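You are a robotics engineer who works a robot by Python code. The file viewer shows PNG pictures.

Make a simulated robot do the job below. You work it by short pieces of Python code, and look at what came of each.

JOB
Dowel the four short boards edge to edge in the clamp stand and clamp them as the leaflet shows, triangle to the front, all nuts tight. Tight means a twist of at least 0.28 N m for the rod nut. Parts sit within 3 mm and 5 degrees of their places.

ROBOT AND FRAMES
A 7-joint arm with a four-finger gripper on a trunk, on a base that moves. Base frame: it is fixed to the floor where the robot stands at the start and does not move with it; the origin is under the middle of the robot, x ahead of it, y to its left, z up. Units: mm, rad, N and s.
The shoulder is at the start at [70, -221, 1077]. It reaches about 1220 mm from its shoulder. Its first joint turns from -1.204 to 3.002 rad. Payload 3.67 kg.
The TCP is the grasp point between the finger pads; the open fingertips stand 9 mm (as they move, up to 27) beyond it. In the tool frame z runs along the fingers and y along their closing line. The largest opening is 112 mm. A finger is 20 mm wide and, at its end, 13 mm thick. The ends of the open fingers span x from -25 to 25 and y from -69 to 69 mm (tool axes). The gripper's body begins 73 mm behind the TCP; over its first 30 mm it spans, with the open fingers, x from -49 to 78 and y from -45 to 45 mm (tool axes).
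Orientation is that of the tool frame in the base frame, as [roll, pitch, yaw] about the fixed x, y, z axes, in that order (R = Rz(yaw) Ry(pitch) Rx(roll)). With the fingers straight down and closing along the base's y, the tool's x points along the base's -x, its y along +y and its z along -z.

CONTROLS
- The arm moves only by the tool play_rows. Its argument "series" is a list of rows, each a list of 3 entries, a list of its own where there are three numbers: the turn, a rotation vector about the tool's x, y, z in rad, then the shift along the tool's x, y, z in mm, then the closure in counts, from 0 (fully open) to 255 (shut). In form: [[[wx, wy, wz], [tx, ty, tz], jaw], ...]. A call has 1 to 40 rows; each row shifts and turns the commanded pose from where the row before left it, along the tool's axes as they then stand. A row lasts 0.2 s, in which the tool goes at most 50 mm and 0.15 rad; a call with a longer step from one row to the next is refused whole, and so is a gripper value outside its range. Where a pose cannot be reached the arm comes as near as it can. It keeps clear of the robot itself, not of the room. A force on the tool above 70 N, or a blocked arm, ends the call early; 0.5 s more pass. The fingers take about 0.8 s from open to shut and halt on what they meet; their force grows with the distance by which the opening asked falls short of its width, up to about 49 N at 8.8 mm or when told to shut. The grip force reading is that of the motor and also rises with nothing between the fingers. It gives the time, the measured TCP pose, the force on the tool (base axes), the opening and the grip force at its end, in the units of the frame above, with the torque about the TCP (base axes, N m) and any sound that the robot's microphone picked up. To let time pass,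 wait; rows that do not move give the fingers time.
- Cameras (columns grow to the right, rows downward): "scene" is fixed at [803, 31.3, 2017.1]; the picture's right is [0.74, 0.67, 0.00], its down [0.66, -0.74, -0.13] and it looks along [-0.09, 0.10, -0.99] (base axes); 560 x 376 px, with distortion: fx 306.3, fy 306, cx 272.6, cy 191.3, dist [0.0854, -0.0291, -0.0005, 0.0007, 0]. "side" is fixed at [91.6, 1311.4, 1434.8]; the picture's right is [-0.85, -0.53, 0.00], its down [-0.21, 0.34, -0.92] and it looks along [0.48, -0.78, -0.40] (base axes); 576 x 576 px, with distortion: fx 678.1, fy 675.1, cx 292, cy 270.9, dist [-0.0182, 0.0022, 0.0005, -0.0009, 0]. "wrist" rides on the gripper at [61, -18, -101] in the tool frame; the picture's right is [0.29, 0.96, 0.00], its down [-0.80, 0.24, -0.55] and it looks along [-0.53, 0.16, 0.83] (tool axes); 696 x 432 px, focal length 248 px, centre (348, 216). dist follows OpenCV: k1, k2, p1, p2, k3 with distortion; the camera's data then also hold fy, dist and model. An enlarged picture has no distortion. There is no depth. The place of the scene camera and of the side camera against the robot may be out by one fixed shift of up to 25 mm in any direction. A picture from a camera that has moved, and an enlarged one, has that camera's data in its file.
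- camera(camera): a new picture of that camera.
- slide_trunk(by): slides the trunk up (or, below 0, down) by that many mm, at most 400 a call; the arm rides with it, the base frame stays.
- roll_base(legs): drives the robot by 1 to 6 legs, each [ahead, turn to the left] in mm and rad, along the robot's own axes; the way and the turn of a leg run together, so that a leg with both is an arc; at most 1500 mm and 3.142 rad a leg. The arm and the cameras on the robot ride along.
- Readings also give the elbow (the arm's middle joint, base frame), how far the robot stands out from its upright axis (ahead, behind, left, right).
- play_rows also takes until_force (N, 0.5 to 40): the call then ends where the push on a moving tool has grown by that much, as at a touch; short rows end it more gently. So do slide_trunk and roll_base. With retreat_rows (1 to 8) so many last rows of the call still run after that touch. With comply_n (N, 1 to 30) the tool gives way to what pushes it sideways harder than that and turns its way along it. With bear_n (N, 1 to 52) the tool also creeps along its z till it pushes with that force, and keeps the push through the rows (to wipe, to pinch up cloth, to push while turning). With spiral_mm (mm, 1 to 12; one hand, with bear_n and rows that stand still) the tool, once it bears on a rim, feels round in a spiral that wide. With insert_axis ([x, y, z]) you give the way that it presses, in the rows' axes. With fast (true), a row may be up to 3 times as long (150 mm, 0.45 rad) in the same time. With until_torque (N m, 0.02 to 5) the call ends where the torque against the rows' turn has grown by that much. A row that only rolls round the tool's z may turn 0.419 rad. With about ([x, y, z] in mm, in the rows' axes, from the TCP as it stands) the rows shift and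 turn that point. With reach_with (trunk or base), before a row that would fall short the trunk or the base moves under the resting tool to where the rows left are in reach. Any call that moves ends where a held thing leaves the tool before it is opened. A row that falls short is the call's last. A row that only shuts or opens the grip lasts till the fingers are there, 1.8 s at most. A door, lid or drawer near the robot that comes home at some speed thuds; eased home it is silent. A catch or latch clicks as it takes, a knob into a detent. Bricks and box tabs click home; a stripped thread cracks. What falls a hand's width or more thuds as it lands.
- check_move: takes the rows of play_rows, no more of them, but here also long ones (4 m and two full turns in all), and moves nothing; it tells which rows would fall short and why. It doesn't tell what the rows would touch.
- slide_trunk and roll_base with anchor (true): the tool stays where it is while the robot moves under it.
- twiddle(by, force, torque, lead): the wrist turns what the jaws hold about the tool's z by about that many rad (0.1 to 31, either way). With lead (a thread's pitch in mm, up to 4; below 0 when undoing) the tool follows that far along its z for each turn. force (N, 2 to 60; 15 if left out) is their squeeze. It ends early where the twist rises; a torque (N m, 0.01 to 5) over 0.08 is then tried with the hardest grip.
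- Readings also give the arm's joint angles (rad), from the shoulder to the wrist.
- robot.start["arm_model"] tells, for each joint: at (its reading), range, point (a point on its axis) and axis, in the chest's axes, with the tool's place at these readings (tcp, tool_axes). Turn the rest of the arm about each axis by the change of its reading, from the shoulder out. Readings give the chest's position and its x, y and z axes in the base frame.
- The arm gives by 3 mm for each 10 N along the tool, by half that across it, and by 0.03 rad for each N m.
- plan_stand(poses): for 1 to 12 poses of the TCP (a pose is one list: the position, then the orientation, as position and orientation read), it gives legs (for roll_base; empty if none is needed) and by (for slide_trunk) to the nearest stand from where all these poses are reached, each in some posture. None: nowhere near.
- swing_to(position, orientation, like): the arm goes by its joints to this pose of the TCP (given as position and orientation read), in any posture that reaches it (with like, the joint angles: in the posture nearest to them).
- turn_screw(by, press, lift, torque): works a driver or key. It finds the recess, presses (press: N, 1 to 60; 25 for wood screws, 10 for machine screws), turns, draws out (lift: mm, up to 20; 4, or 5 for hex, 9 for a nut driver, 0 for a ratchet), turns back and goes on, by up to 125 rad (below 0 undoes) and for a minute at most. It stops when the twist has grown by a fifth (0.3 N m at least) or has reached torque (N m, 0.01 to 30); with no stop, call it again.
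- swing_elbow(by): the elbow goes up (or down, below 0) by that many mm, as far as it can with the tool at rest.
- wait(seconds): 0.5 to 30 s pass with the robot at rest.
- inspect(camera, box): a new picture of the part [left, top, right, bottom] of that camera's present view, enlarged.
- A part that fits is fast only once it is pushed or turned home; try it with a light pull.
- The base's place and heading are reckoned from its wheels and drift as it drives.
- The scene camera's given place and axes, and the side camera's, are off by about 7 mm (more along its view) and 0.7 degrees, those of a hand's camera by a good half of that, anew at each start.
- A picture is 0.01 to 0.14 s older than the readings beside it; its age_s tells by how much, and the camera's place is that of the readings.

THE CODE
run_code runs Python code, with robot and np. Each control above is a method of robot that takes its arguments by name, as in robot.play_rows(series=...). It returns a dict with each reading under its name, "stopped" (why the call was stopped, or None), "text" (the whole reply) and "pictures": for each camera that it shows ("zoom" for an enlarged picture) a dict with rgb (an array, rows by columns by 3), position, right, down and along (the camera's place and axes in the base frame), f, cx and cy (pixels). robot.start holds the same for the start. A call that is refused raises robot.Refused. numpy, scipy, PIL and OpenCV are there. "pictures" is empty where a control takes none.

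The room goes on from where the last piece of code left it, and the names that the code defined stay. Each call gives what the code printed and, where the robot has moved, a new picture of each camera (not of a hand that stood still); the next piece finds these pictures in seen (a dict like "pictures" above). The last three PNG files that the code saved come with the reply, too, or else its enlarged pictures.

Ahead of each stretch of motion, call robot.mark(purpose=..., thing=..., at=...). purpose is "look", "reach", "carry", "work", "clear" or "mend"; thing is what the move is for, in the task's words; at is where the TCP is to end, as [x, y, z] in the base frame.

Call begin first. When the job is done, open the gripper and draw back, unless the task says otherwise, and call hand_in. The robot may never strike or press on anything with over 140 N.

Request:
begin()

```text
The code runs in /workdir/runs/start0.
time: 0.0
position: [601.9, -370.6, 1183.4]
orientation: [-3.141, 0.0, 3.142]
force: [-0.1, 0.8, 0.0]
moment: [0.03, 0.0, 0.0]
opening: 112.0
grip_force: 0.2
joint angles: [2.96, -0.112, -0.398, 1.899, 0.192, -1.122, -0.461]
elbow: [195.9, -178.3, 1582.2]
trunk travel left (down, up): [-525.0, 315.0]
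robot x, y, heading: [0.2, 0.3, 0.0]
stands out: [665.0, 280.0, 300.0, 449.0]
chest position: [0.2, -0.9, 1077.6]
chest axes: [[1.0, 0.0, -0.0001], [0.0, 1.0, 0.0003], [0.0001, -0.0003, 1.0]]
at 0 s; pictures: scene, wrist, side
```

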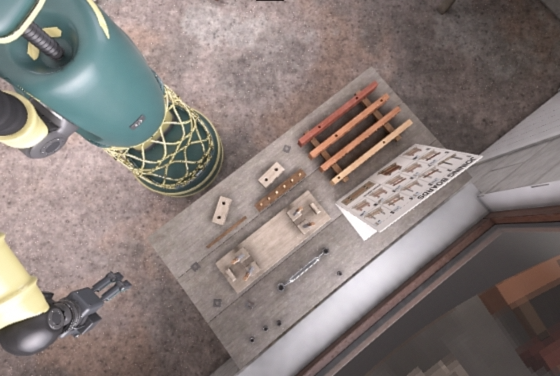

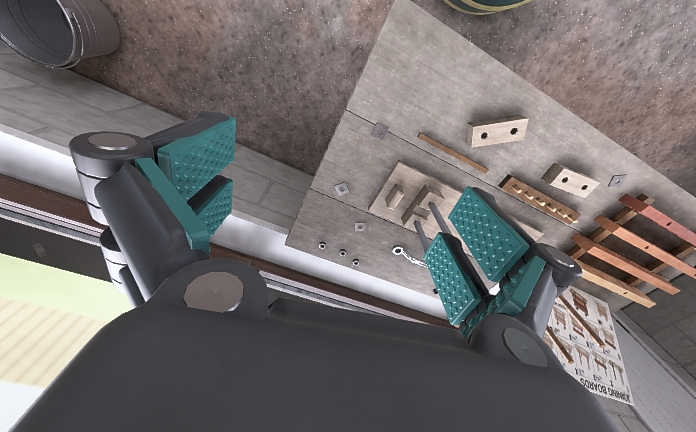

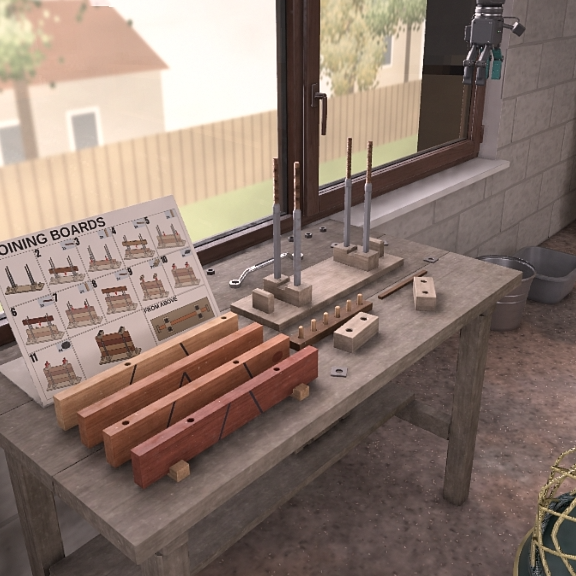

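```python
import numpy as np, cv2
from PIL import Image
print(robot.start.keys())
for k,v in robot.start.items():
    if k not in('pictures','text'): print(k,v)
for k,v in robot.start['pictures'].items():
    print(k,{a:b for a,b in v.items() if a!='rgb'})
r=robot.inspect(camera='side',box=[0,190,220,410])
print(r['text']); 
print({a:b for a,b in r['pictures']['zoom'].items() if a!='rgb'}, r['pictures']['zoom']['rgb'].shape)
```

```text
dict_keys(['stopped', 'text', 'time', 'position', 'orientation', 'force', 'moment', 'opening', 'grip_force', 'joint angles', 'elbow', 'trunk travel left (down, up)', 'robot x, y, heading', 'stands out', 'chest position', 'chest axes', 'pictures', 'arm_model'])
stopped None
time 0.0
position [601.9, -370.6, 1183.4]
orientation [-3.141, 0.0, 3.142]
force [-0.1, 0.8, 0.0]
moment [0.03, 0.0, 0.0]
opening 112.0
grip_force 0.2
joint angles [2.96, -0.112, -0.398, 1.899, 0.192, -1.122, -0.461]
elbow [195.9, -178.3, 1582.2]
trunk travel left (down, up) [-525.0, 315.0]
robot x, y, heading [0.2, 0.3, 0.0]
stands out [665.0, 280.0, 300.0, 449.0]
chest position [0.2, -0.9, 1077.6]
chest axes [[1.0, 0.0, -0.0001], [0.0, 1.0, 0.0003], [0.0001, -0.0003, 1.0]]
arm_model {'at': [2.96008, -0.11222, -0.39863, 1.89979, 0.19164, -1.12294, -0.46129], 'range': [[-1.15192, 2.96706], [-0.40143, 2.56563], [-2.56563, 2.56563], [0.03491, 2.51327], [-2.86234, 2.86234], [-2.00713, 2.00713], [-3.00197, 3.00197]], 'point': [[69.9, -135.8, 0.1], [69.9, -221.2, 0.2], [97.8, -203.6, 152.6], [196.5, -176.8, 503.9], [337.6, -239.1, 469.8], [601.1, -370.1, 328.6], [601.1, -370.2, 273.6]], 'axis': [[0.0, -1.0, 0.0003], [0.9836, -0.0001, -0.1805], [0.1793, 0.1124, 0.9774], [0.3631, 0.9157, -0.1719], [0.8074, -0.4014, -0.4325], [-0.4451, -0.8955, 0.0002], [0.0005, -0.0004, -1.0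]], 'slides': [False, False, False, False, False, False, False], 'tcp': [601.2, -370.2, 107.1], 'tool_axes': [[-1.0, 0.0, -0.0005], [0.0, 1.0, -0.0004], [0.0005, -0.0004, -1.0]]}
scene {'position': array([ 803. ,   31.3, 2017.1]), 'right': array([0.7435, 0.6687, 0.    ]), 'down': array([ 0.6632, -0.7374, -0.1282]), 'along': array([-0.0857,  0.0953, -0.9917]), 'f': 306.3, 'cx': 272.6, 'cy': 191.3, 'fy': 306.0, 'dist': array([ 0.0854, -0.0291, -0.0005,  0.0007,  0.    ]), 'model': 'radial', 'age_s': 0.112}
wrist {'position': array([ 540.4, -388.9, 1283.6]), 'right': array([-0.2904,  0.9569, -0.    ]), 'down': array([0.7963, 0.2417, 0.5545]), 'along': array([ 0.5307,  0.1611, -0.8322]), 'f': 248.5, 'cx': 348.0, 'cy': 216.0, 'age_s': 0.041}
side {'position': array([  91.6, 1311.4, 1434.8]), 'right': array([-0.8497, -0.5273,  0.    ]), 'down': array([-0.2114,  0.3407, -0.9161]), 'along': array([ 0.4831, -0.7784, -0.4009]), 'f': 678.1, 'cx': 292.0, 'cy': 270.9, 'fy': 675.1, 'dist': array([-0.0182,  0.0022,  0.0005, -0.0009,  0.    ]), 'model': 'radial', 'age_s': 0.09}
2.60 times; it has an f, cx and cy of its own
{'position': array([  91.6, 1311.4, 1434.8]), 'right': array([-0.8497, -0.5273,  0.    ]), 'down': array([-0.2114,  0.3407, -0.9161]), 'along': array([ 0.4831, -0.7784, -0.4009]), 'f': 1761.6, 'cx': 761.7, 'cy': 211.9, 'age_s': 0.09} (576, 576, 3)
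at 0 s; pictures: 002_zoom.png
```

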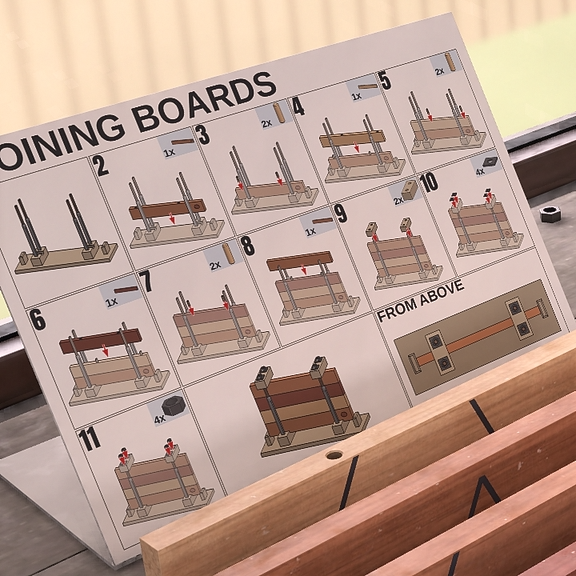

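```python
def zoom(cam,box,name=None):
    r=robot.inspect(camera=cam,box=[int(b) for b in box])
    p=r['pictures']['zoom']
    if name: Image.fromarray(p['rgb']).save(name)
    return p
def tile(ps,name,cols=2):
    ims=[p['rgb'] if isinstance(p,dict) else p for p in ps]
    h=max(i.shape[0] for i in ims); w=max(i.shape[1] for i in ims)
    rows=(len(ims)+cols-1)//cols
    out=np.zeros((rows*h,cols*w,3),np.uint8)
    for k,i in enumerate(ims):
        out[(k//cols)*h:(k//cols)*h+i.shape[0],(k%cols)*w:(k%cols)*w+i.shape[1]]=i
    Image.fromarray(out).save(name)
a=[zoom('side',b) for b in ([0,225,96,321],[70,205,166,301],[120,200,216,296],[0,285,96,381])]
tile(a,'l1.png')
a=[zoom('side',b) for b in ([60,255,156,351],[125,260,221,356],[70,300,166,396],[10,320,106,416])]
tile(a,'l2.png')
```

```text
at 0 s; pictures: l1.png, l2.png
```

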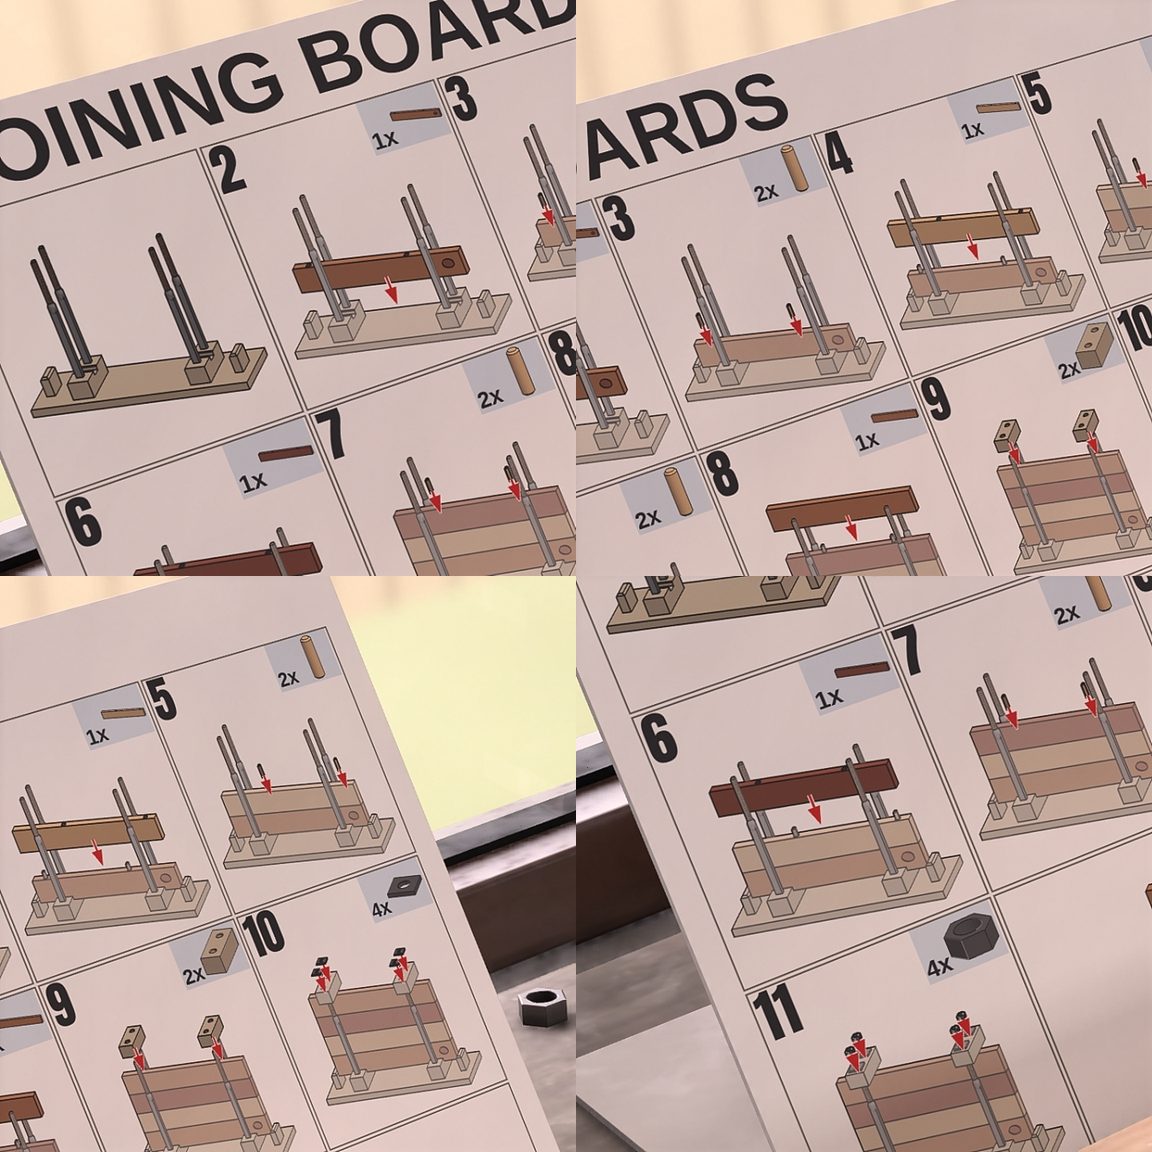

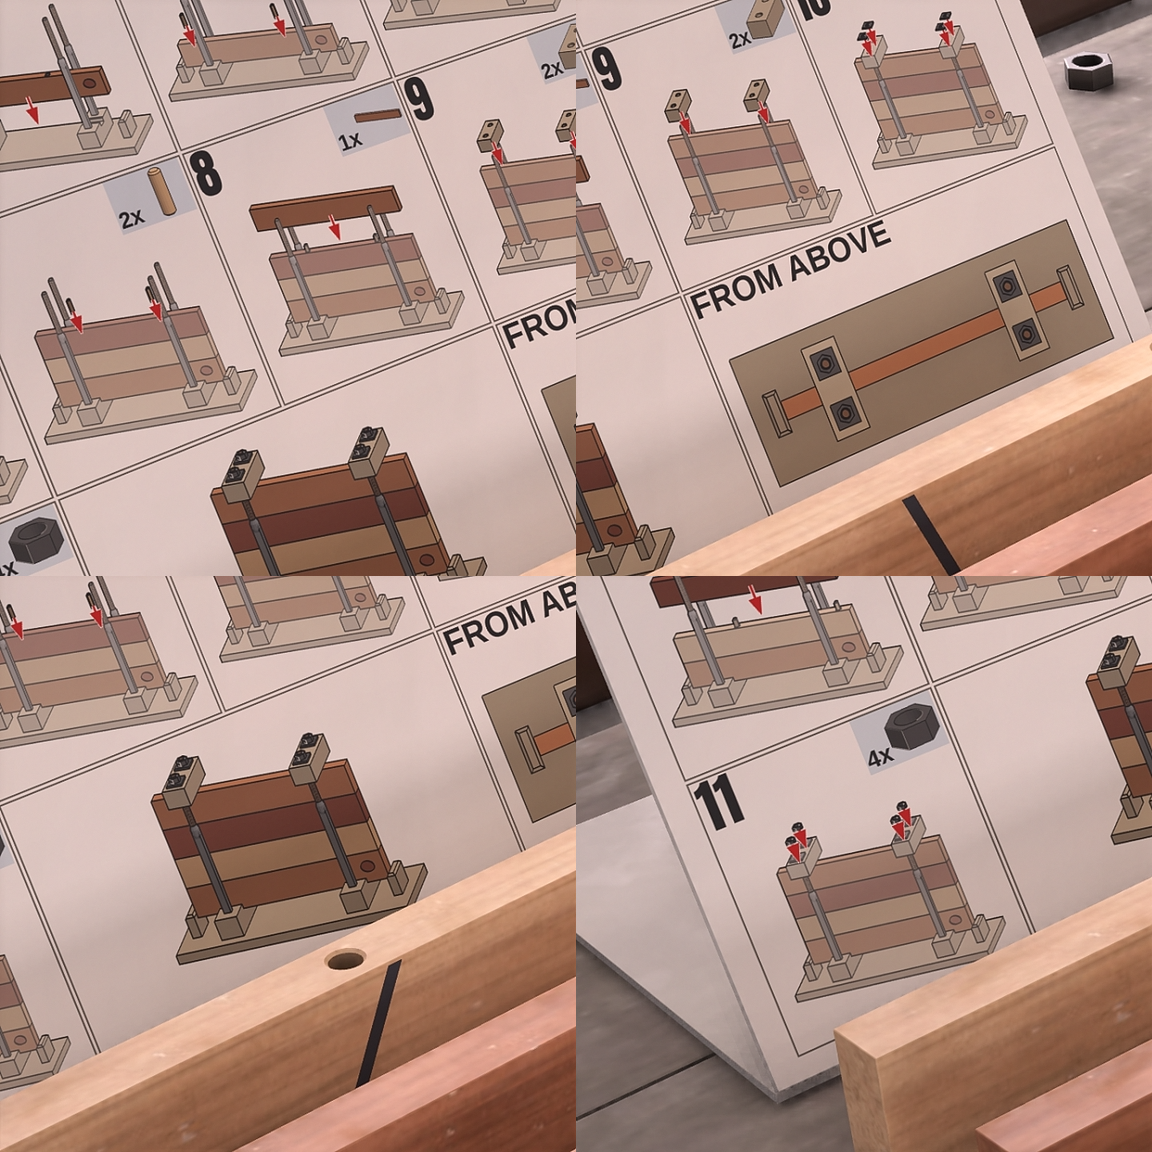

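```python
a=[zoom('side',b) for b in ([40,290,330,500],[215,125,445,355])]
tile(a,'l1.png')
a=[zoom('scene',b) for b in ([290,70,430,190],[185,140,345,300],[175,240,355,360],[330,130,490,250])]
tile(a,'l2.png')
print([x['rgb'].shape for x in a])
```

```text
[(375, 560, 3), (375, 560, 3), (375, 560, 3), (375, 560, 3)]
at 0 s; pictures: l1.png, l2.png
```

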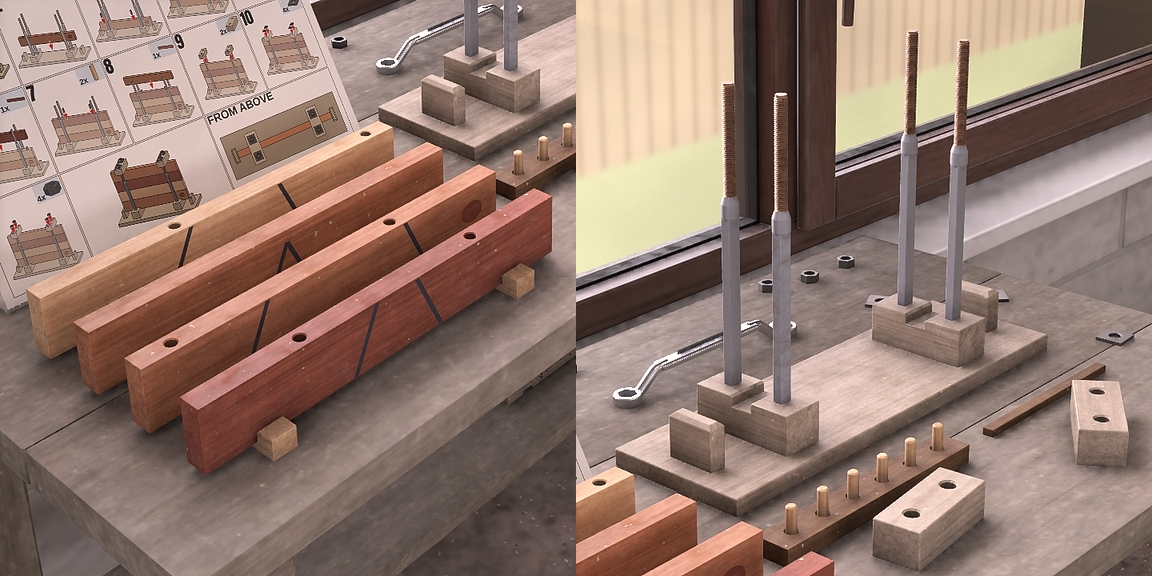

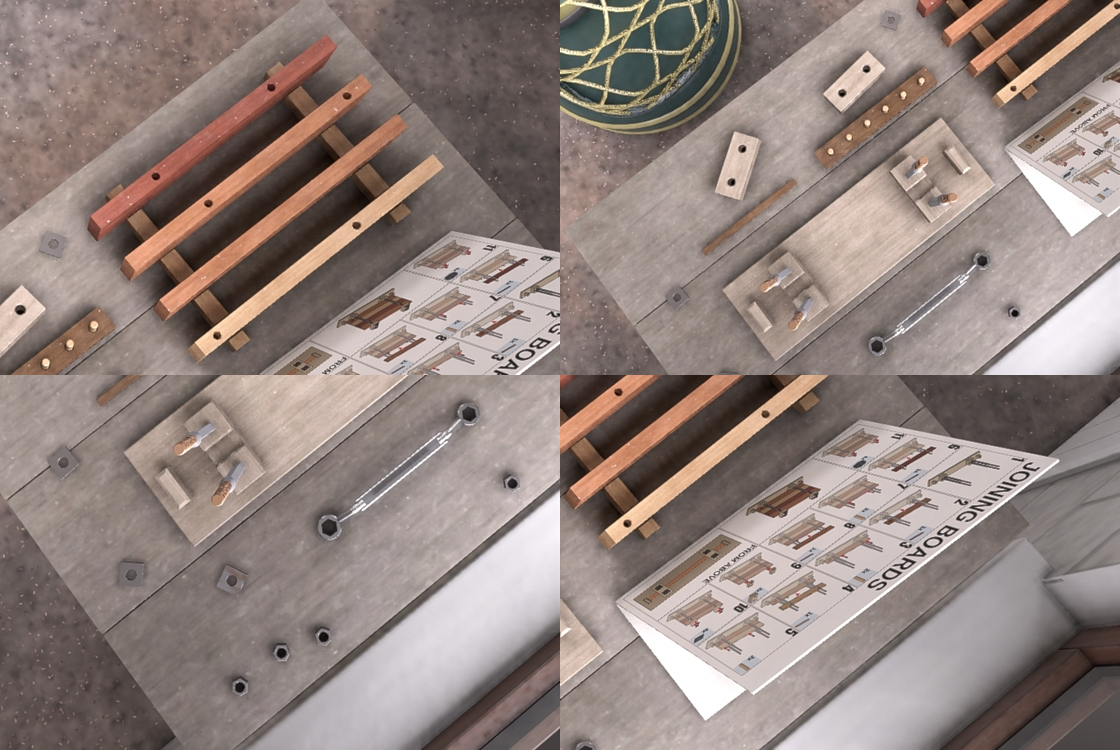

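```python
from scipy.spatial.transform import Rotation as Rot
from scipy.optimize import least_squares
def camR(p): return np.array([p['right'],p['down'],p['along']],float)
def proj(p,X):
    X=np.atleast_2d(np.array(X,float)); c=(X-p['position'])@camR(p).T
    x=c[:,0]/c[:,2]; y=c[:,1]/c[:,2]
    if 'dist' in p:
        k1,k2,p1,p2,k3=p['dist']; r2=x*x+y*y; f=1+k1*r2+k2*r2**2+k3*r2**3
        x,y=x*f+2*p1*x*y+p2*(r2+2*x*x), y*f+p1*(r2+2*y*y)+2*p2*x*y
    return np.c_[p['f']*x+p['cx'],p.get('fy',p['f'])*y+p['cy']]
def ray(p,uv):
    u,v=uv
    if 'dist' in p:
        K=np.array([[p['f'],0,p['cx']],[0,p.get('fy',p['f']),p['cy']],[0,0,1]])
        x,y=cv2.undistortPoints(np.array([[[u,v]]],float),K,np.array(p['dist']))[0,0]
    else: x,y=(u-p['cx'])/p['f'],(v-p['cy'])/p['f']
    d=np.linalg.solve(camR(p),np.array([x,y,1.])); return d/np.linalg.norm(d)
def atz(p,uv,z):
    d=ray(p,uv); return p['position']+d*(z-p['position'][2])/d[2]
def tri(obs):
    A=np.zeros((3,3));b=np.zeros(3)
    for p,uv in obs:
        d=ray(p,uv);M=np.eye(3)-np.outer(d,d);A+=M;b+=M@p['position']
    X=np.linalg.solve(A,b)
    return X,[float(np.linalg.norm(np.cross(X-p['position'],ray(p,uv)))) for p,uv in obs]
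np.set_printoptions(precision=2,suppress=True,linewidth=160)
Z={}
Z['s1']=zoom('side',[225,225,335,335],'a.png')
Z['s2']=zoom('side',[320,215,440,335],'b.png')
Z['s3']=zoom('side',[260,125,390,255],'c.png')
```

```text
at 0 s; pictures: a.png, b.png, c.png
```

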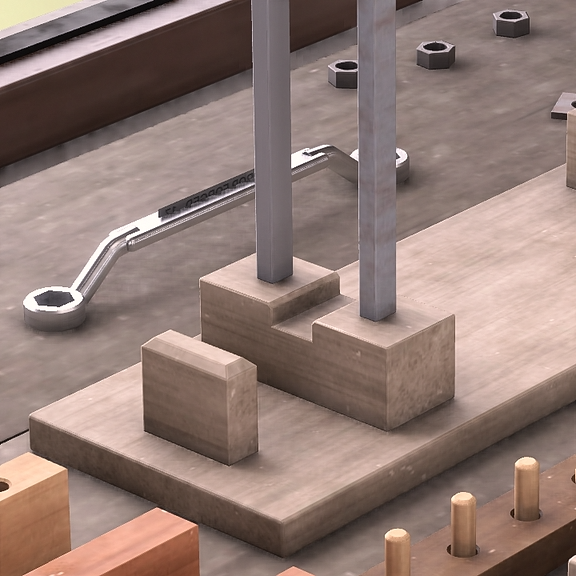

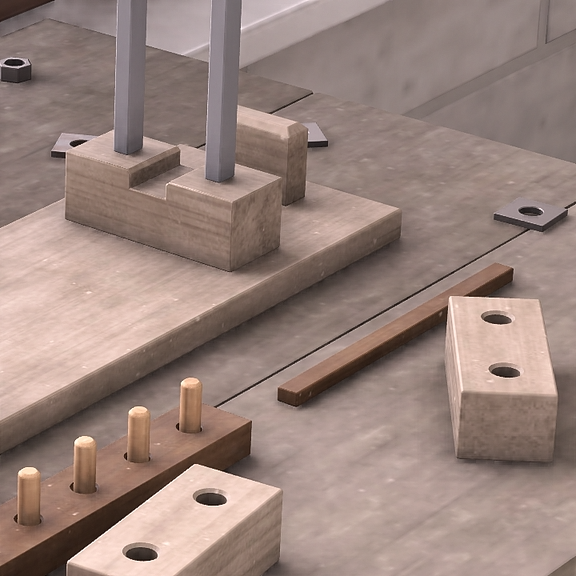

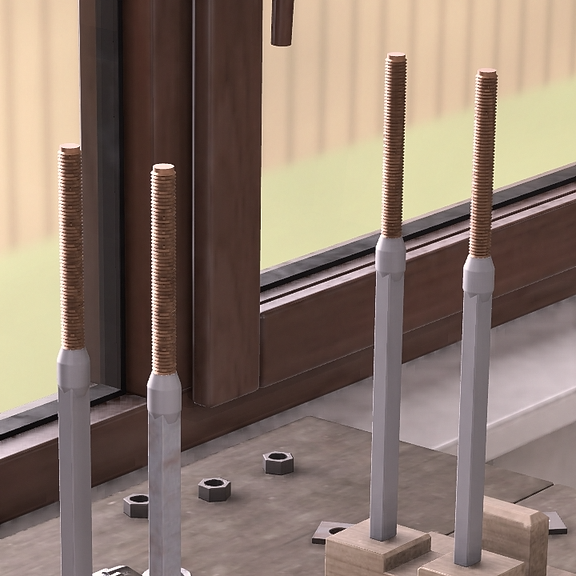

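```python
Z['c1']=zoom('scene',[260,180,353,242],'a.png')
Z['c2']=zoom('scene',[195,238,288,300],'b.png')
Z['c3']=zoom('scene',[240,155,333,217],'c.png')
```

```text
at 0 s; pictures: a.png, b.png, c.png
```

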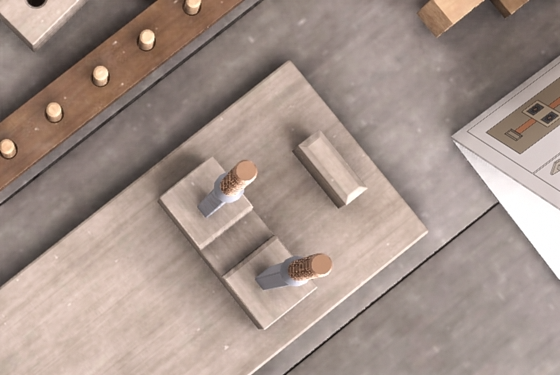

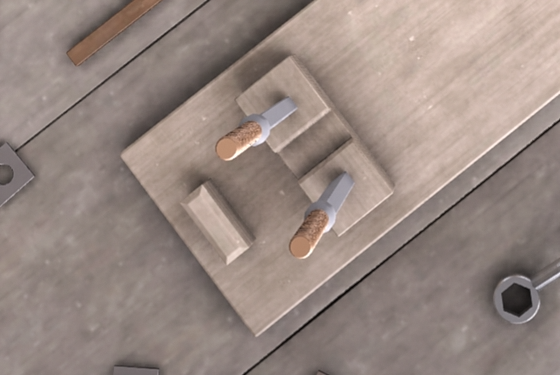

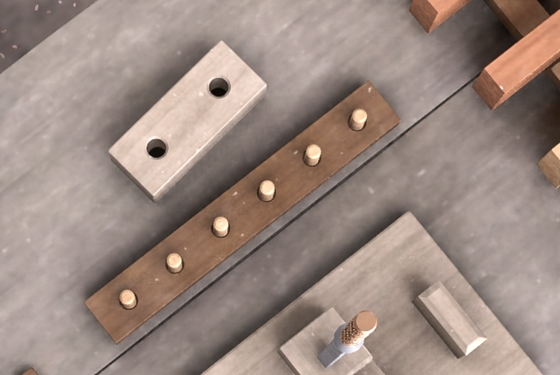

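```python
T=lambda *o: tri([(Z[k],uv) for k,uv in o])
print('rod F+',T(('s3',(163,167)),('c1',(245.5,170))))
print('rod R+',T(('s3',(69.5,147)),('c1',(321,264))))
print('rod F-',T(('s3',(487,71)),('c2',(226,149))))
print('rod R-',T(('s3',(396,55)),('c2',(300.5,246))))
print('plate F+',T(('s1',(281,522)),('c1',(289,61))))
print('plate R+',T(('s1',(29,415)),('c1',(428,232))))
print('plate F-',T(('s2',(401,209)),('c2',(121,156))))
print('block + F-',T(('s1',(455,315)),('c1',(159,198))))
print('block + F+',T(('s1',(387,348)),('c1',(211,157))))
print('dowel0',T(('s1',(397,533)),('c3',(359,116))))
print('dowel1',T(('s1',(463,496)),('c3',(313,152))))
print('dowel2',T(('s2',(29,471)),('c3',(266.5,188))))
print('dowel3',T(('s2',(85,440)),('c3',(221,224))))
print('dowel4',T(('s2',(139,410)),('c3',(175,261))))
print('dowel5',T(('s2',(191,382)),('c3',(128,297))))
print('caul A h1',T(('s2',(140,552)),('c3',(219,87))))
print('caul A h2',T(('s2',(209,497)),('c3',(156,148))))
Z['s4']=zoom('side',[120,340,240,490],'a.png')
Z['s5']=zoom('side',[215,300,335,420],'b.png')
Z['s6']=zoom('side',[45,350,165,470],'c.png')
```

```text
rod F+ (array([ 815.4,  137.4, 1078.1]), [5.73454628486823, 5.734546284868069])
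rod R+ (array([ 874.9 ,  127.05, 1077.84]), [5.899130680249874, 5.899130680249679])
rod F- (array([ 771.21, -119.94, 1078.6 ]), [5.727578293929244, 5.727578293929111])
rod R- (array([ 830.41, -129.67, 1078.68]), [5.656804090160847, 5.656804090160849])
plate F+ (array([792.38, 250.29, 754.04]), [7.764873652742732, 7.7648736527428746])
plate R+ (array([939.31, 224.61, 753.83]), [8.290177249688773, 8.290177249688583])
plate F- (array([ 710.73, -222.17,  756.21]), [8.408696157718115, 8.408696157718111])
block + F- (array([788.6 , 117.42, 795.13]), [7.782394722195191, 7.782394722195238])
block + F+ (array([796.38, 160.64, 795.01]), [7.576704340365527, 7.576704340365658])
dowel0 (array([723.83, 273.06, 778.72]), [7.897483554599785, 7.8974835545997975])
dowel1 (array([717.  , 233.61, 779.07]), [7.8719599724747455, 7.871959972474478])
dowel2 (array([709.96, 194.19, 779.1 ]), [7.8236478491474974, 7.8236478491476])
dowel3 (array([703.19, 155.24, 779.46]), [8.101014955196291, 8.101014955196439])
dowel4 (array([696.66, 115.78, 779.6 ]), [8.371835318258498, 8.371835318258366])
dowel5 (array([689.52,  76.75, 779.59]), [8.279259919071386, 8.279259919071194])
caul A h1 (array([638.62, 225.49, 773.27]), [8.024596662520091, 8.024596662520045])
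caul A h2 (array([635.3 , 165.5 , 773.59]), [7.612586684612803, 7.612586684612872])
at 0 s; pictures: a.png, b.png, c.png
```

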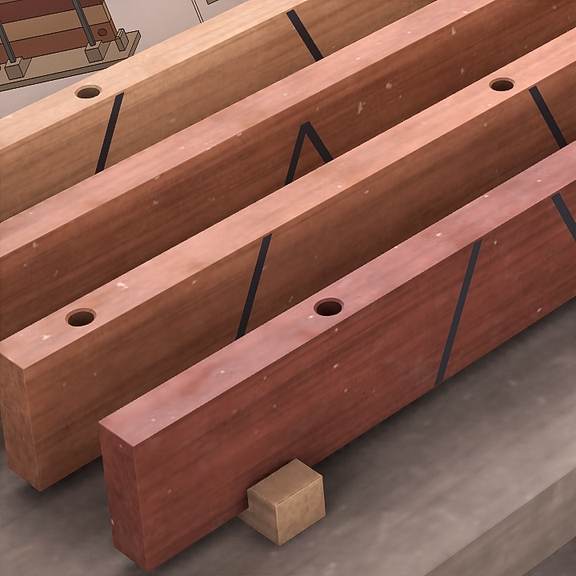

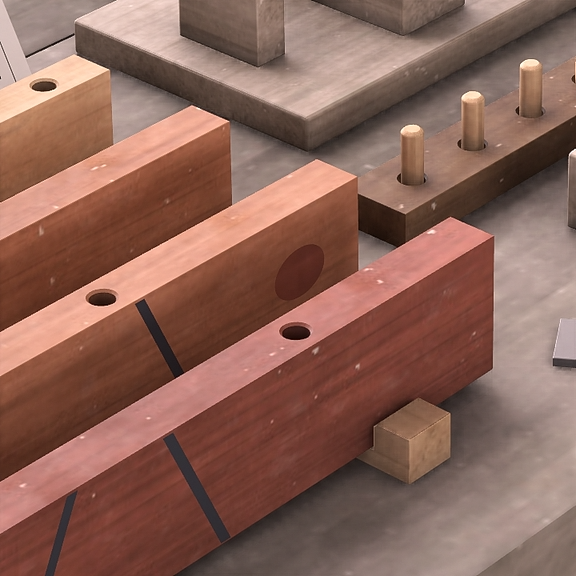

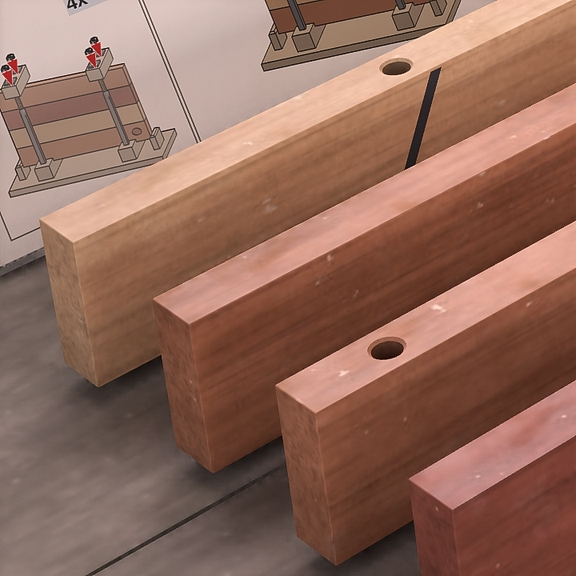

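```python
Z['c4']=zoom('scene',[285,120,378,190],'a.png')
Z['c5']=zoom('scene',[335,75,428,140],'b.png')
Z['c6']=zoom('scene',[180,185,273,280],'c.png')
```

```text
at 0 s; pictures: a.png, b.png, c.png
```

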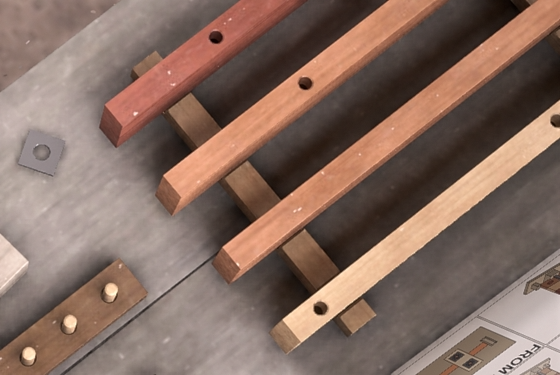

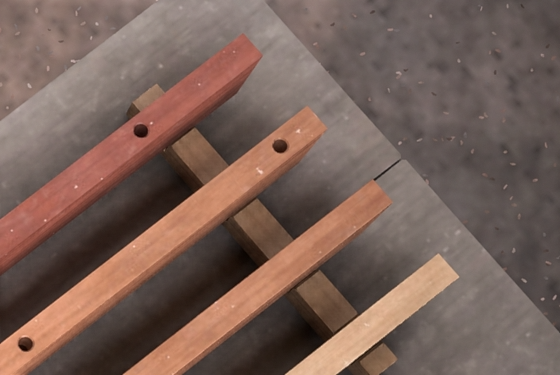

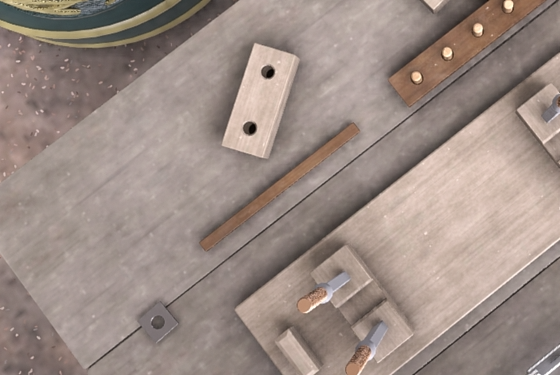

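```python
print('red h+',T(('s4',(328,307)),('c5',(140.5,130.5))))
print('red h-',T(('s5',(296,331)),('c4',(216,37))))
print('red c+F',T(('s4',(133,446)),('c5',(243,33))))
print('red c+R',T(('s4',(99,421)),('c5',(262,56))))
print('red c-F',T(('s5',(494,236)),('c4',(105,103))))
print('red c-R',T(('s5',(451,217)),('c4',(122,125))))
print('knot h+',T(('s4',(81,317.5)),('c5',(279.5,146))))
print('knot h-',T(('s5',(101,297.5)),('c4',(305,83))))
print('knot c+F',T(('s6',(316,412)),('c5',(308,106))))
print('knot c+R',T(('s6',(276,383)),('c5',(326,129))))
print('knot c-F',T(('s5',(357,177)),('c4',(164,174))))
print('knot c-R',T(('s5',(318,159)),('c4',(181,196))))
print('apex c+F',T(('s6',(190,325)),('c5',(373,180))))
print('apex c+R',T(('s6',(153,298)),('c5',(392,202))))
print('apex c-F',T(('s5',(230,121)),('c4',(223,247))))
print('apex c-R',T(('s5',(192,105)),('c4',(241,268))))
print('light c+F',T(('s6',(73,242)),('c5',(439,254))))
print('light c+R',T(('s6',(40,219)),('c5',(458,276))))
print('light c-F',T(('s5',(110,70)),('c4',(282,319))))
print('light c-R',T(('s5',(75,55)),('c4',(300,341))))
print('light h-',T(('s5',(43,85)),('c4',(320,308))))
print('light h+',T(('s6',(396,67)),('c4',(556,120))))
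Z['c7']=zoom('scene',[200,285,293,350],'a.png')
Z['c8']=zoom('scene',[270,240,363,302],'b.png')
Z['s7']=zoom('side',[190,215,290,315],'c.png')
```

```text
red h+ (array([689.41, 660.68, 803.  ]), [7.720171275410222, 7.720171275410012])
red h- (array([655.7 , 468.22, 804.26]), [8.046621731243876, 8.046621731244066])
red c+F (array([696.89, 765.88, 802.57]), [8.019683477300209, 8.019683477300015])
red c+R (array([718.26, 761.64, 802.4 ]), [7.907491655114393, 7.907491655114468])
red c-F (array([627.05, 372.84, 805.27]), [7.994098956663401, 7.994098956663331])
red c-R (array([648.26, 368.67, 805.22]), [7.663360101243198, 7.663360101243221])
knot h+ (array([770.69, 717.68, 802.46]), [7.821143417241585, 7.821143417241679])
knot h- (array([730.14, 485.96, 804.09]), [7.625032196491277, 7.625032196491213])
knot c+F (array([766.49, 753.82, 802.71]), [8.325486779014957, 8.325486779015069])
knot c+R (array([787.54, 749.55, 802.63]), [7.613434020604459, 7.613434020604386])
knot c-F (array([696.57, 360.91, 805.22]), [8.066883303525303, 8.066883303525355])
knot c-R (array([717.43, 356.67, 805.36]), [7.870020329269163, 7.870020329269436])
apex c+F (array([835.97, 741.97, 802.13]), [8.348332120299325, 8.34833212029949])
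apex c+R (array([856.66, 738.29, 802.68]), [7.850873294127354, 7.85087329412714])
apex c-F (array([766.24, 347.98, 805.06]), [8.179201071130624, 8.179201071130693])
apex c-R (array([786.98, 344.89, 805.34]), [7.898430083214614, 7.898430083214676])
light c+F (array([905.28, 730.21, 802.74]), [8.186313559576597, 8.186313559576355])
light c+R (array([925.57, 726.71, 802.77]), [7.924563488392866, 7.924563488392833])
light c-F (array([835.07, 336.11, 804.83]), [7.753015489041739, 7.753015489042133])
light c-R (array([855.95, 332.51, 804.82]), [7.596830505032462, 7.596830505032602])
light h- (array([851.  , 361.46, 804.64]), [7.484735892283853, 7.484735892283856])
light h+ (array([890.67, 590.46, 803.42]), [7.515133760087386, 7.515133760087263])
at 0 s; pictures: a.png, b.png, c.png
```

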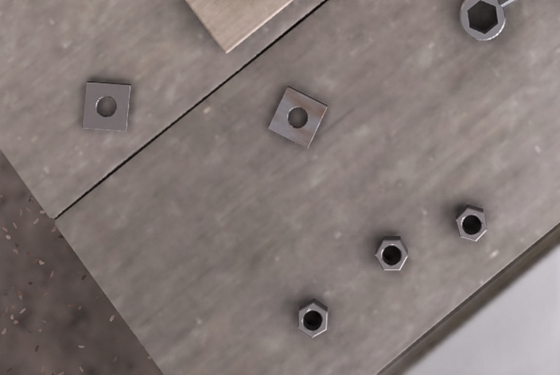

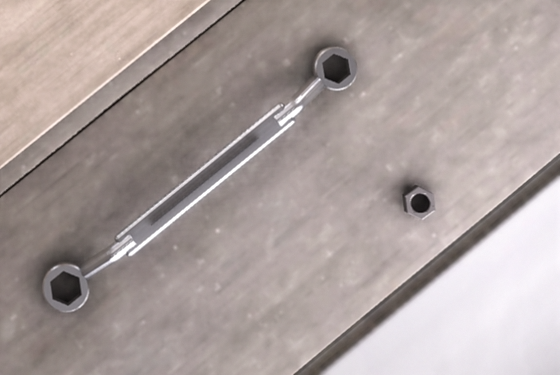

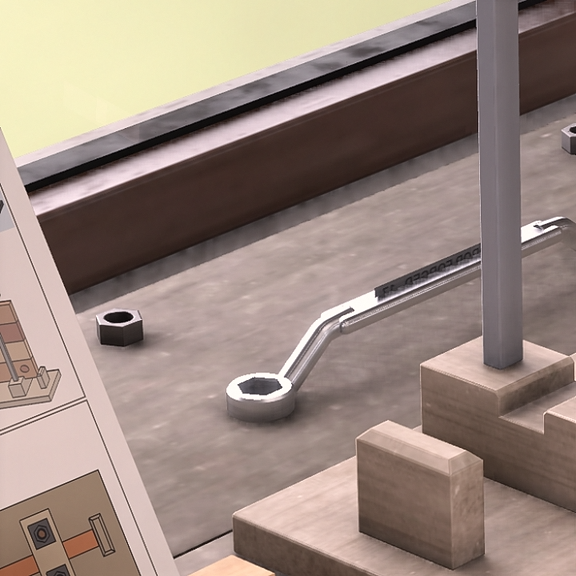

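```python
Z['s8']=zoom('side',[445,0,541,96],'a.png')
Z['c9']=zoom('scene',[30,260,140,345],'b.png')
Z['w0']=zoom('wrist',[400,160,620,360],'c.png')
print(proj(robot.start['pictures']['scene'],[601.9,-370.6,1183.4]),proj(robot.start['pictures']['side'],[601.9,-370.6,1183.4]))
```

```text
[[109.33 296.53]] [[476.83  87.94]]
at 0 s; pictures: a.png, b.png, c.png
```

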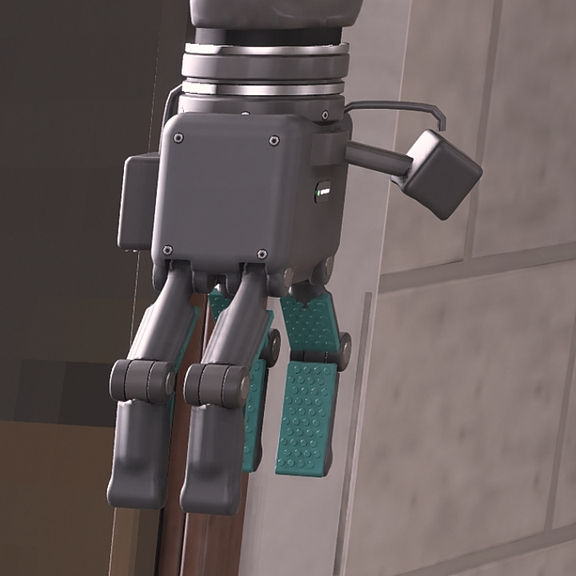

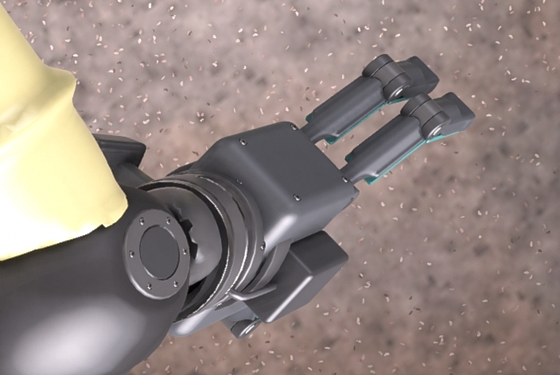

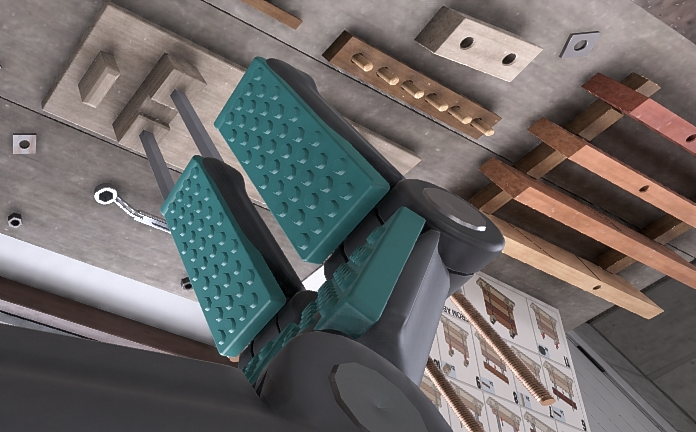

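```python
P0=robot.start['pictures']
Z['s9']=zoom('side',[320,300,416,396],'a.png')
print('stick end',T(('s2',(290,392)),('c6',(356,127))))
print('cauls B',T(('s2',(504,370)),('c6',(267.5,71.5))),T(('s2',(496,317)),('c6',(250,128))))
print('washer1',T(('s2',(531,211)),('c6',(157.5,322))))
print('nut',T(('s7',(119,317)),('c8',(420,203))))
print('nuts',T(('s1',(346,66)),('c7',(472,224))),T(('s1',(436,47)),('c7',(392,255))),T(('s1',(511,15)),('c7',(314,320))))
print('washers',atz(Z['c7'],(106,106),741),atz(Z['c7'],(298,117),741),atz(Z['c4'],(41,152),739))
for uv in [(152,236),(372,67),(240,371),(440,143)]: print('bench',atz(P0['scene'],uv,736))
print('leaflet',tri([(P0['scene'],(363,241)),(P0['side'],(173,195))]),tri([(P0['scene'],(337,204)),(P0['side'],(222,318))]),atz(P0['scene'],(482,156),990))
AM=robot.start['arm_model']
q0=np.array(AM['at']);JP=np.array(AM['point']);JA=np.array(AM['axis']);JA/=np.linalg.norm(JA,axis=1)[:,None];JR=np.array(AM['range'])
def fk(q):
    R=np.eye(3);t=np.zeros(3);pts=[];axs=[]
    for i in range(7):
        pts.append(R@JP[i]+t);axs.append(R@JA[i])
        Ri=cv2.Rodrigues(JA[i]*(q[i]-q0[i]))[0]
        t=R@(JP[i]-Ri@JP[i])+t;R=R@Ri
    return R@np.array(AM['tcp'])+t,R@np.array(AM['tool_axes']).T,np.array(pts),np.array(axs)
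print(fk(q0)[:2]); print(fk(np.zeros(7)))
```

```text
stick end (array([674.86,  -3.79, 744.76]), [8.692509088002337, 8.692509088002334])
cauls B (array([572.57, -21.28, 774.76]), [7.73160434452852, 7.731604344528819]) (array([598.57, -75.5 , 775.08]), [8.060173215265825, 8.060173215265738])
washer1 (array([ 659.05, -285.75,  743.58]), [7.917574087718302, 7.917574087718503])
nut (array([1108.18,   81.62,  746.95]), [8.224551573931084, 8.224551573931226])
nuts (array([1053.83, -220.44,  747.76]), [7.543033496387747, 7.543033496387513]) (array([1026.98, -270.74,  747.97]), [8.056255812772504, 8.056255812772624]) (array([1015.89, -335.35,  748.77]), [8.169601653546056, 8.16960165354606])
washers [ 827.81 -326.36  741.  ] [ 928.82 -245.11  741.  ] [613.49 331.38 739.  ]
bench [ 449.08 -312.37  736.  ]
bench [648.72 849.7  736.  ]
bench [1063.95 -446.02  736.  ]
bench [1078.04  776.49  736.  ]
leaflet (array([1060.4 ,  217.6 ,  984.19]), [17.08958322229062, 17.08958322229044]) (array([918.29, 285.61, 752.2 ]), [9.738481149902448, 9.73848114990247]) [1151.82  682.32  990.  ]
(array([ 601.2, -370.2,  107.1]), array([[-1.,  0.,  0.],
       [ 0.,  1., -0.],
       [-0., -0., -1.]]))
(array([   70.11,  -221.35, -1221.49]), array([[-1.,  0.,  0.],
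       [ 0.,  1., -0.],
       [-0., -0., -1.]]), array([[   69.9 ,  -135.8 ,     0.1 ],
       [   69.91,  -221.2 ,     0.05],
       [   69.98,  -221.15,  -155.88],
       [   33.45,  -221.23,  -519.93],
       [   70.05,  -221.22,  -673.6 ],
       [   70.05,  -221.3 ,  -999.99],
       [   70.07,  -221.39, -1054.99]]), array([[ 0., -1.,  0.],
       [-1., -0., -0.],
       [ 0., -0., -1.],
       [ 0.,  1., -0.],
       [ 0., -0., -1.],
       [-0., -1.,  0.],
       [ 0., -0., -1.]]))
at 0 s; pictures: a.png
```

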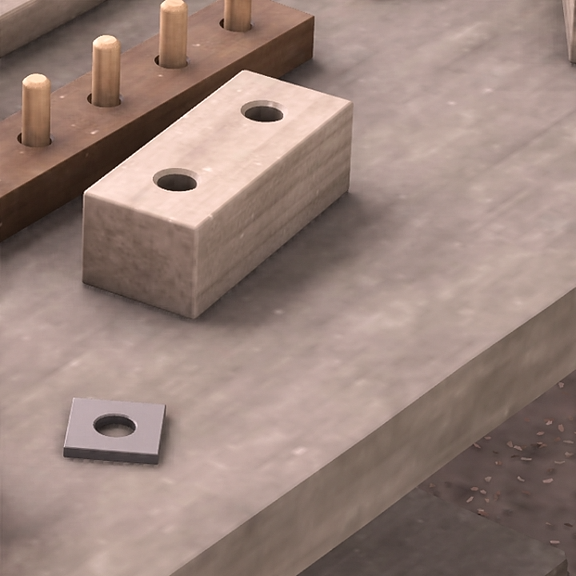

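```python
def Rz(a): return Rot.from_euler('z',a).as_matrix()
def Ry(a): return Rot.from_euler('y',a).as_matrix()
def Rx(a): return Rot.from_euler('x',a).as_matrix()
D=np.pi/180
def toolR(az,tilt=0.):
    # az: world azimuth of the camera side (tool +x); tilt: hand leans toward that side
    R=Rz(az)@np.diag([1.,-1,-1])
    return R@Ry(-tilt)
print(toolR(np.pi),toolR(np.pi,50*D))
def ik(p,R,qs,qref=None,it=60):
    q=np.array(qs,float)
    for k in range(it):
        pp,RR,pts,axs=fk(q)
        e=np.r_[(p-pp)/300,cv2.Rodrigues(R@RR.T)[0].ravel()]
        J=np.r_[np.cross(axs,pp-pts).T/300,axs.T]
        Ji=J.T@np.linalg.inv(J@J.T+1e-3*np.eye(6))
        lo=q-JR[:,0];hi=JR[:,1]-q
        g=np.clip(0.5-lo,0,1)-np.clip(0.5-hi,0,1)
        dq=Ji@e+(np.eye(7)-np.linalg.pinv(J)@J)@g*0.3
        dq*=min(1,0.3/np.abs(dq).max())
        q=np.clip(q+dq,JR[:,0],JR[:,1])
        if np.abs(dq).max()<2e-3:break
    return q,np.linalg.norm(e),np.linalg.svd(J)[1][-1],pts
C=np.array([823,3.7,0]);yawS=-9.75*D
def S(n,u,z): return C+Rz(yawS)@np.array([n,u,0])+[0,0,z]
azb=yawS-90*D
poses={'knot':([742,555,800],toolR(azb)),'red':([672,567,800],toolR(azb)),'light':([880,531,800],toolR(azb)),'lighthi':([860,400,1130],toolR(azb)),
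'standhi':(S(0,0,1160),toolR(azb)),'standlo':(S(0,0,840),toolR(azb)),
'dow0':([720,273,775],toolR(yawS+np.pi,50*D)),'dow5':([690,77,775],toolR(yawS+np.pi,50*D)),
'd1+':(S(0,165,865),toolR(yawS+135*D,50*D)),'d1-':(S(0,-70,865),toolR(yawS+135*D,50*D)),
'd2+':(S(0,60,925),toolR(yawS+225*D,50*D)),'d2-':(S(0,-172,925),toolR(yawS+225*D,50*D)),'d3-':(S(0,-101,985),toolR(yawS+135*D,50*D)),
'caulB':([585,-48,780],toolR(115*D)),'nutfar':([1108,82,765],toolR(np.pi)),'nutR':([1016,-335,765],toolR(np.pi)),'wash':([613,331,765],toolR(np.pi)),'rod':(S(30,130,1110),toolR(np.pi)),'rod2':(S(-30,-130,1110),toolR(np.pi))}
def evalstand(x,y,h,zc,verbose=False):
    Rb=Rz(h);res=[]
    for k,(p,R) in poses.items():
        pl=Rb.T@(np.array(p,float)-[x,y,zc]);q,e,s,pts=ik(pl,Rb.T@R,q0+[-.4,.2,0,-.3,0,0,0])
        m=np.minimum(q-JR[:,0],JR[:,1]-q)[[0,1,2,4,5]].min()
        res.append((e,m,q[3],s))
        if verbose: print(k,q,round(e,3),round(m,2),round(s,2),Rb@pts[3]+[x,y,zc])
    res=np.array(res);return res[:,0].max(),res[:,1].min(),res[:,2].min(),res[:,3].min()
import time;t=time.time()
for x,y,h in [(0,0,0),(100,0,0),(80,30,30),(80,40,45),(60,40,60),(50,50,75),(100,100,45),(80,250,0),(80,200,20),(80,150,30)]:
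    print(x,y,h,np.array(evalstand(x,y,h*D,1077)))
print(time.time()-t)
```

```text
[[-1.  0.  0.]
 [ 0.  1.  0.]
 [ 0.  0. -1.]] [[-0.64  0.    0.77]
 [ 0.    1.   -0.  ]
 [-0.77  0.   -0.64]]
0 0 0 [1.09 0.   0.03 0.04]
100 0 0 [1.04 0.   0.47 0.06]
80 30 30 [0.32 0.   1.01 0.21]
80 40 45 [1.05 0.   1.28 0.24]
60 40 60 [0.4  0.05 1.33 0.29]
50 50 75 [1.06 0.   1.31 0.33]
100 100 45 [0.5  0.12 1.4  0.25]
80 250 0 [0.35 0.   0.71 0.28]
80 200 20 [0.14 0.   1.09 0.29]
80 150 30 [0.23 0.   1.2  0.29]
6.3225719928741455
at 0 s; pictures: none, as the robot has not moved
```

```python
SH=np.array([70,-221.2,0]);R00=np.diag([-1.,1,-1])
def ik_all(p,R,nsw=72):
    W=p-R[:,2]*221.5-SH;d=np.linalg.norm(W)
    e=np.array([-36.55,0,-520.]);f=np.array([36.55,0,-480.])
    qs=np.linspace(0.035,2.513,300)
    ds=np.array([np.hypot(e[0]+f[0]*np.cos(qs)+f[2]*np.sin(qs),e[2]-f[0]*np.sin(qs)+f[2]*np.cos(qs))])[0]
    i0=ds.argmax()
    if d>ds.max() or d<ds[-1]: return np.zeros((0,7)),np.zeros((0,3))
    q4=np.interp(-d,-ds[i0:],qs[i0:]);w0=e+Ry(q4)@f
    a=w0/np.linalg.norm(w0);b=W/d;c=np.cross(a,b)
    Ra=Rot.from_rotvec(c/np.linalg.norm(c)*np.arctan2(np.linalg.norm(c),a@b))
    Ru=Rot.from_rotvec(np.linspace(0,2*np.pi,nsw,endpoint=False)[:,None]*b)*Ra
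    E=-Ru.as_euler('YXZ')
    Rr=(Ru*Rot.from_euler('y',q4)).inv()*Rot.from_matrix(R@R00.T)
    Wz=-Rr.as_euler('ZYZ')
    wrap=lambda x:(x+np.pi)%(2*np.pi)-np.pi
    out=[];el=[]
    for E2 in (E,np.c_[wrap(E[:,0]+np.pi),wrap(np.pi-E[:,1]),wrap(E[:,2]+np.pi)]):
        for W2 in (Wz,np.c_[wrap(Wz[:,0]+np.pi),-Wz[:,1],wrap(Wz[:,2]+np.pi)]):
            out.append(np.c_[E2,np.full(nsw,q4),W2]);el.append(Ru.apply(e)+SH)
    Q=np.vstack(out);el=np.vstack(el);ok=((Q>=JR[:,0])&(Q<=JR[:,1])).all(1)
    return Q[ok],el[ok]
p,R,_,_=fk(q0+[-.1,0,0,0,0,0,0]);Q,el=ik_all(p,R);print(Q[np.abs(Q-q0).sum(1).argmin()])
def evalstand(x,y,h,zc,verbose=False):
    Rb=Rz(h);res=[]
    for k,(p,R) in poses.items():
        pl=Rb.T@(np.array(p,float)-[x,y,zc]);Q,el=ik_all(pl,Rb.T@R)
        ok=(Q[:,5]<0)&(Q[:,0]>1.0)&(Q[:,1]<1.3)&(np.abs(Q[:,2])<1.6)
        Q=Q[ok];el=el[ok]
        if len(Q)==0:
            res.append((-1,0,0)); 
            if verbose: print(k,'none')
            continue
        m=np.minimum(Q-JR[:,0],JR[:,1]-Q)[:,[0,1,2,3,4,5,6]].min(1)
        i=(np.minimum(m,0.5)+el[:,2]/2000).argmax();q=Q[i]
        res.append((m[i],q[3],abs(q[5])))
        if verbose: print(k,q,round(m[i],2),Rb@el[i]+[x,y,zc])
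    return np.array(res).min(0)
for zc in (1077,1200):
  for x,y,h in [(0,0,0),(100,0,0),(80,30,30),(80,40,45),(60,40,60),(50,50,75),(100,100,45),(80,250,0),(80,200,20),(80,150,30)]:
    print(zc,x,y,h,evalstand(x,y,h*D,zc))
evalstand(60,40,50*D,1077,True)
```

```text
[ 2.86 -0.11 -0.39  1.9   0.18 -1.12 -0.45]
1077 0 0 0 [-1.  0.  0.]
1077 100 0 0 [-1.  0.  0.]
1077 80 30 30 [-1.  0.  0.]
1077 80 40 45 [-1.  0.  0.]
1077 60 40 60 [-1.  0.  0.]
1077 50 50 75 [-1.  0.  0.]
1077 100 100 45 [-1.  0.  0.]
1077 80 250 0 [0.07 0.71 0.14]
1077 80 200 20 [-1.  0.  0.]
1077 80 150 30 [-1.  0.  0.]
1200 0 0 0 [-1.  0.  0.]
1200 100 0 0 [-1.  0.  0.]
1200 80 30 30 [0.03 0.93 0.28]
1200 80 40 45 [-1.  0.  0.]
1200 60 40 60 [-1.  0.  0.]
1200 50 50 75 [-1.  0.  0.]
1200 100 100 45 [-1.  0.  0.]
1200 80 250 0 [0.03 0.54 0.13]
1200 80 200 20 [0.08 0.99 0.25]
1200 80 150 30 [0.02 1.12 0.2 ]
knot [ 2.22  0.14  0.22  1.55 -0.39 -0.72 -0.21] 0.54 [ 603.16  241.31 1359.23]
red [ 2.25  0.1   0.28  1.64 -0.45 -0.68 -0.07] 0.5 [ 579.75  252.17 1373.79]
light [ 2.13  0.13 -0.01  1.3  -0.08 -0.83 -0.59] 0.53 [ 618.57  258.46 1320.01]
lighthi [ 2.46  0.75  0.73  1.48 -0.96 -1.5  -0.09] 0.51 [ 707.93  -56.5  1366.41]
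standhi [ 2.7  -0.14 -1.1   1.93  0.5  -1.17 -1.79] 0.26 [ 395.52  158.33 1539.89]
standlo [ 2.57  0.28 -0.75  2.13  0.46 -0.46 -1.72] 0.39 [ 588.45   64.33 1477.49]
dow0 [ 2.18  0.56  0.38  2.3  -2.15 -1.42  2.79] 0.21 [ 725.59   76.61 1306.2 ]
dow5 none
d1+ [ 2.38  0.02 -0.28  2.01 -1.1  -0.8   2.57] 0.42 [ 534.54  233.02 1430.27]
d1- [ 2.76  0.63 -0.41  2.34 -1.84 -1.17  2.83] 0.17 [ 638.15 -113.17 1444.8 ]
d2+ [ 2.77  0.3  -0.8   2.43  2.37 -0.72 -2.85] 0.09 [ 541.4    -9.26 1523.01]
d2- [ 2.84  0.44 -1.37  2.39  1.8  -0.98 -2.74] 0.13 [ 559.33 -101.5  1510.33]
d3- [ 2.82  0.17 -0.66  2.37 -1.58 -0.72  2.59] 0.14 [ 479.57   23.91 1550.72]
caulB none
nutfar [ 2.21  0.64 -0.37  1.27 -0.06 -0.8   0.19] 0.76 [ 744.23   13.44 1294.24]
nutR [ 2.41  0.81 -1.05  1.44  0.47 -0.76 -0.69] 0.56 [ 732.92 -123.57 1313.45]
wash [ 2.43  0.02 -0.02  2.21 -0.01 -0.22  0.85] 0.31 [ 519.69  225.1  1446.73]
rod [ 2.65 -0.08 -0.85  1.81  0.47 -1.09 -0.13] 0.32 [ 435.02  167.15 1523.57]
rod2 [ 2.66 -0.09 -1.32  2.1   0.56 -1.07 -0.7 ] 0.3 [ 426.71  147.89 1535.21]
at 0 s; pictures: none, as the robot has not moved
```

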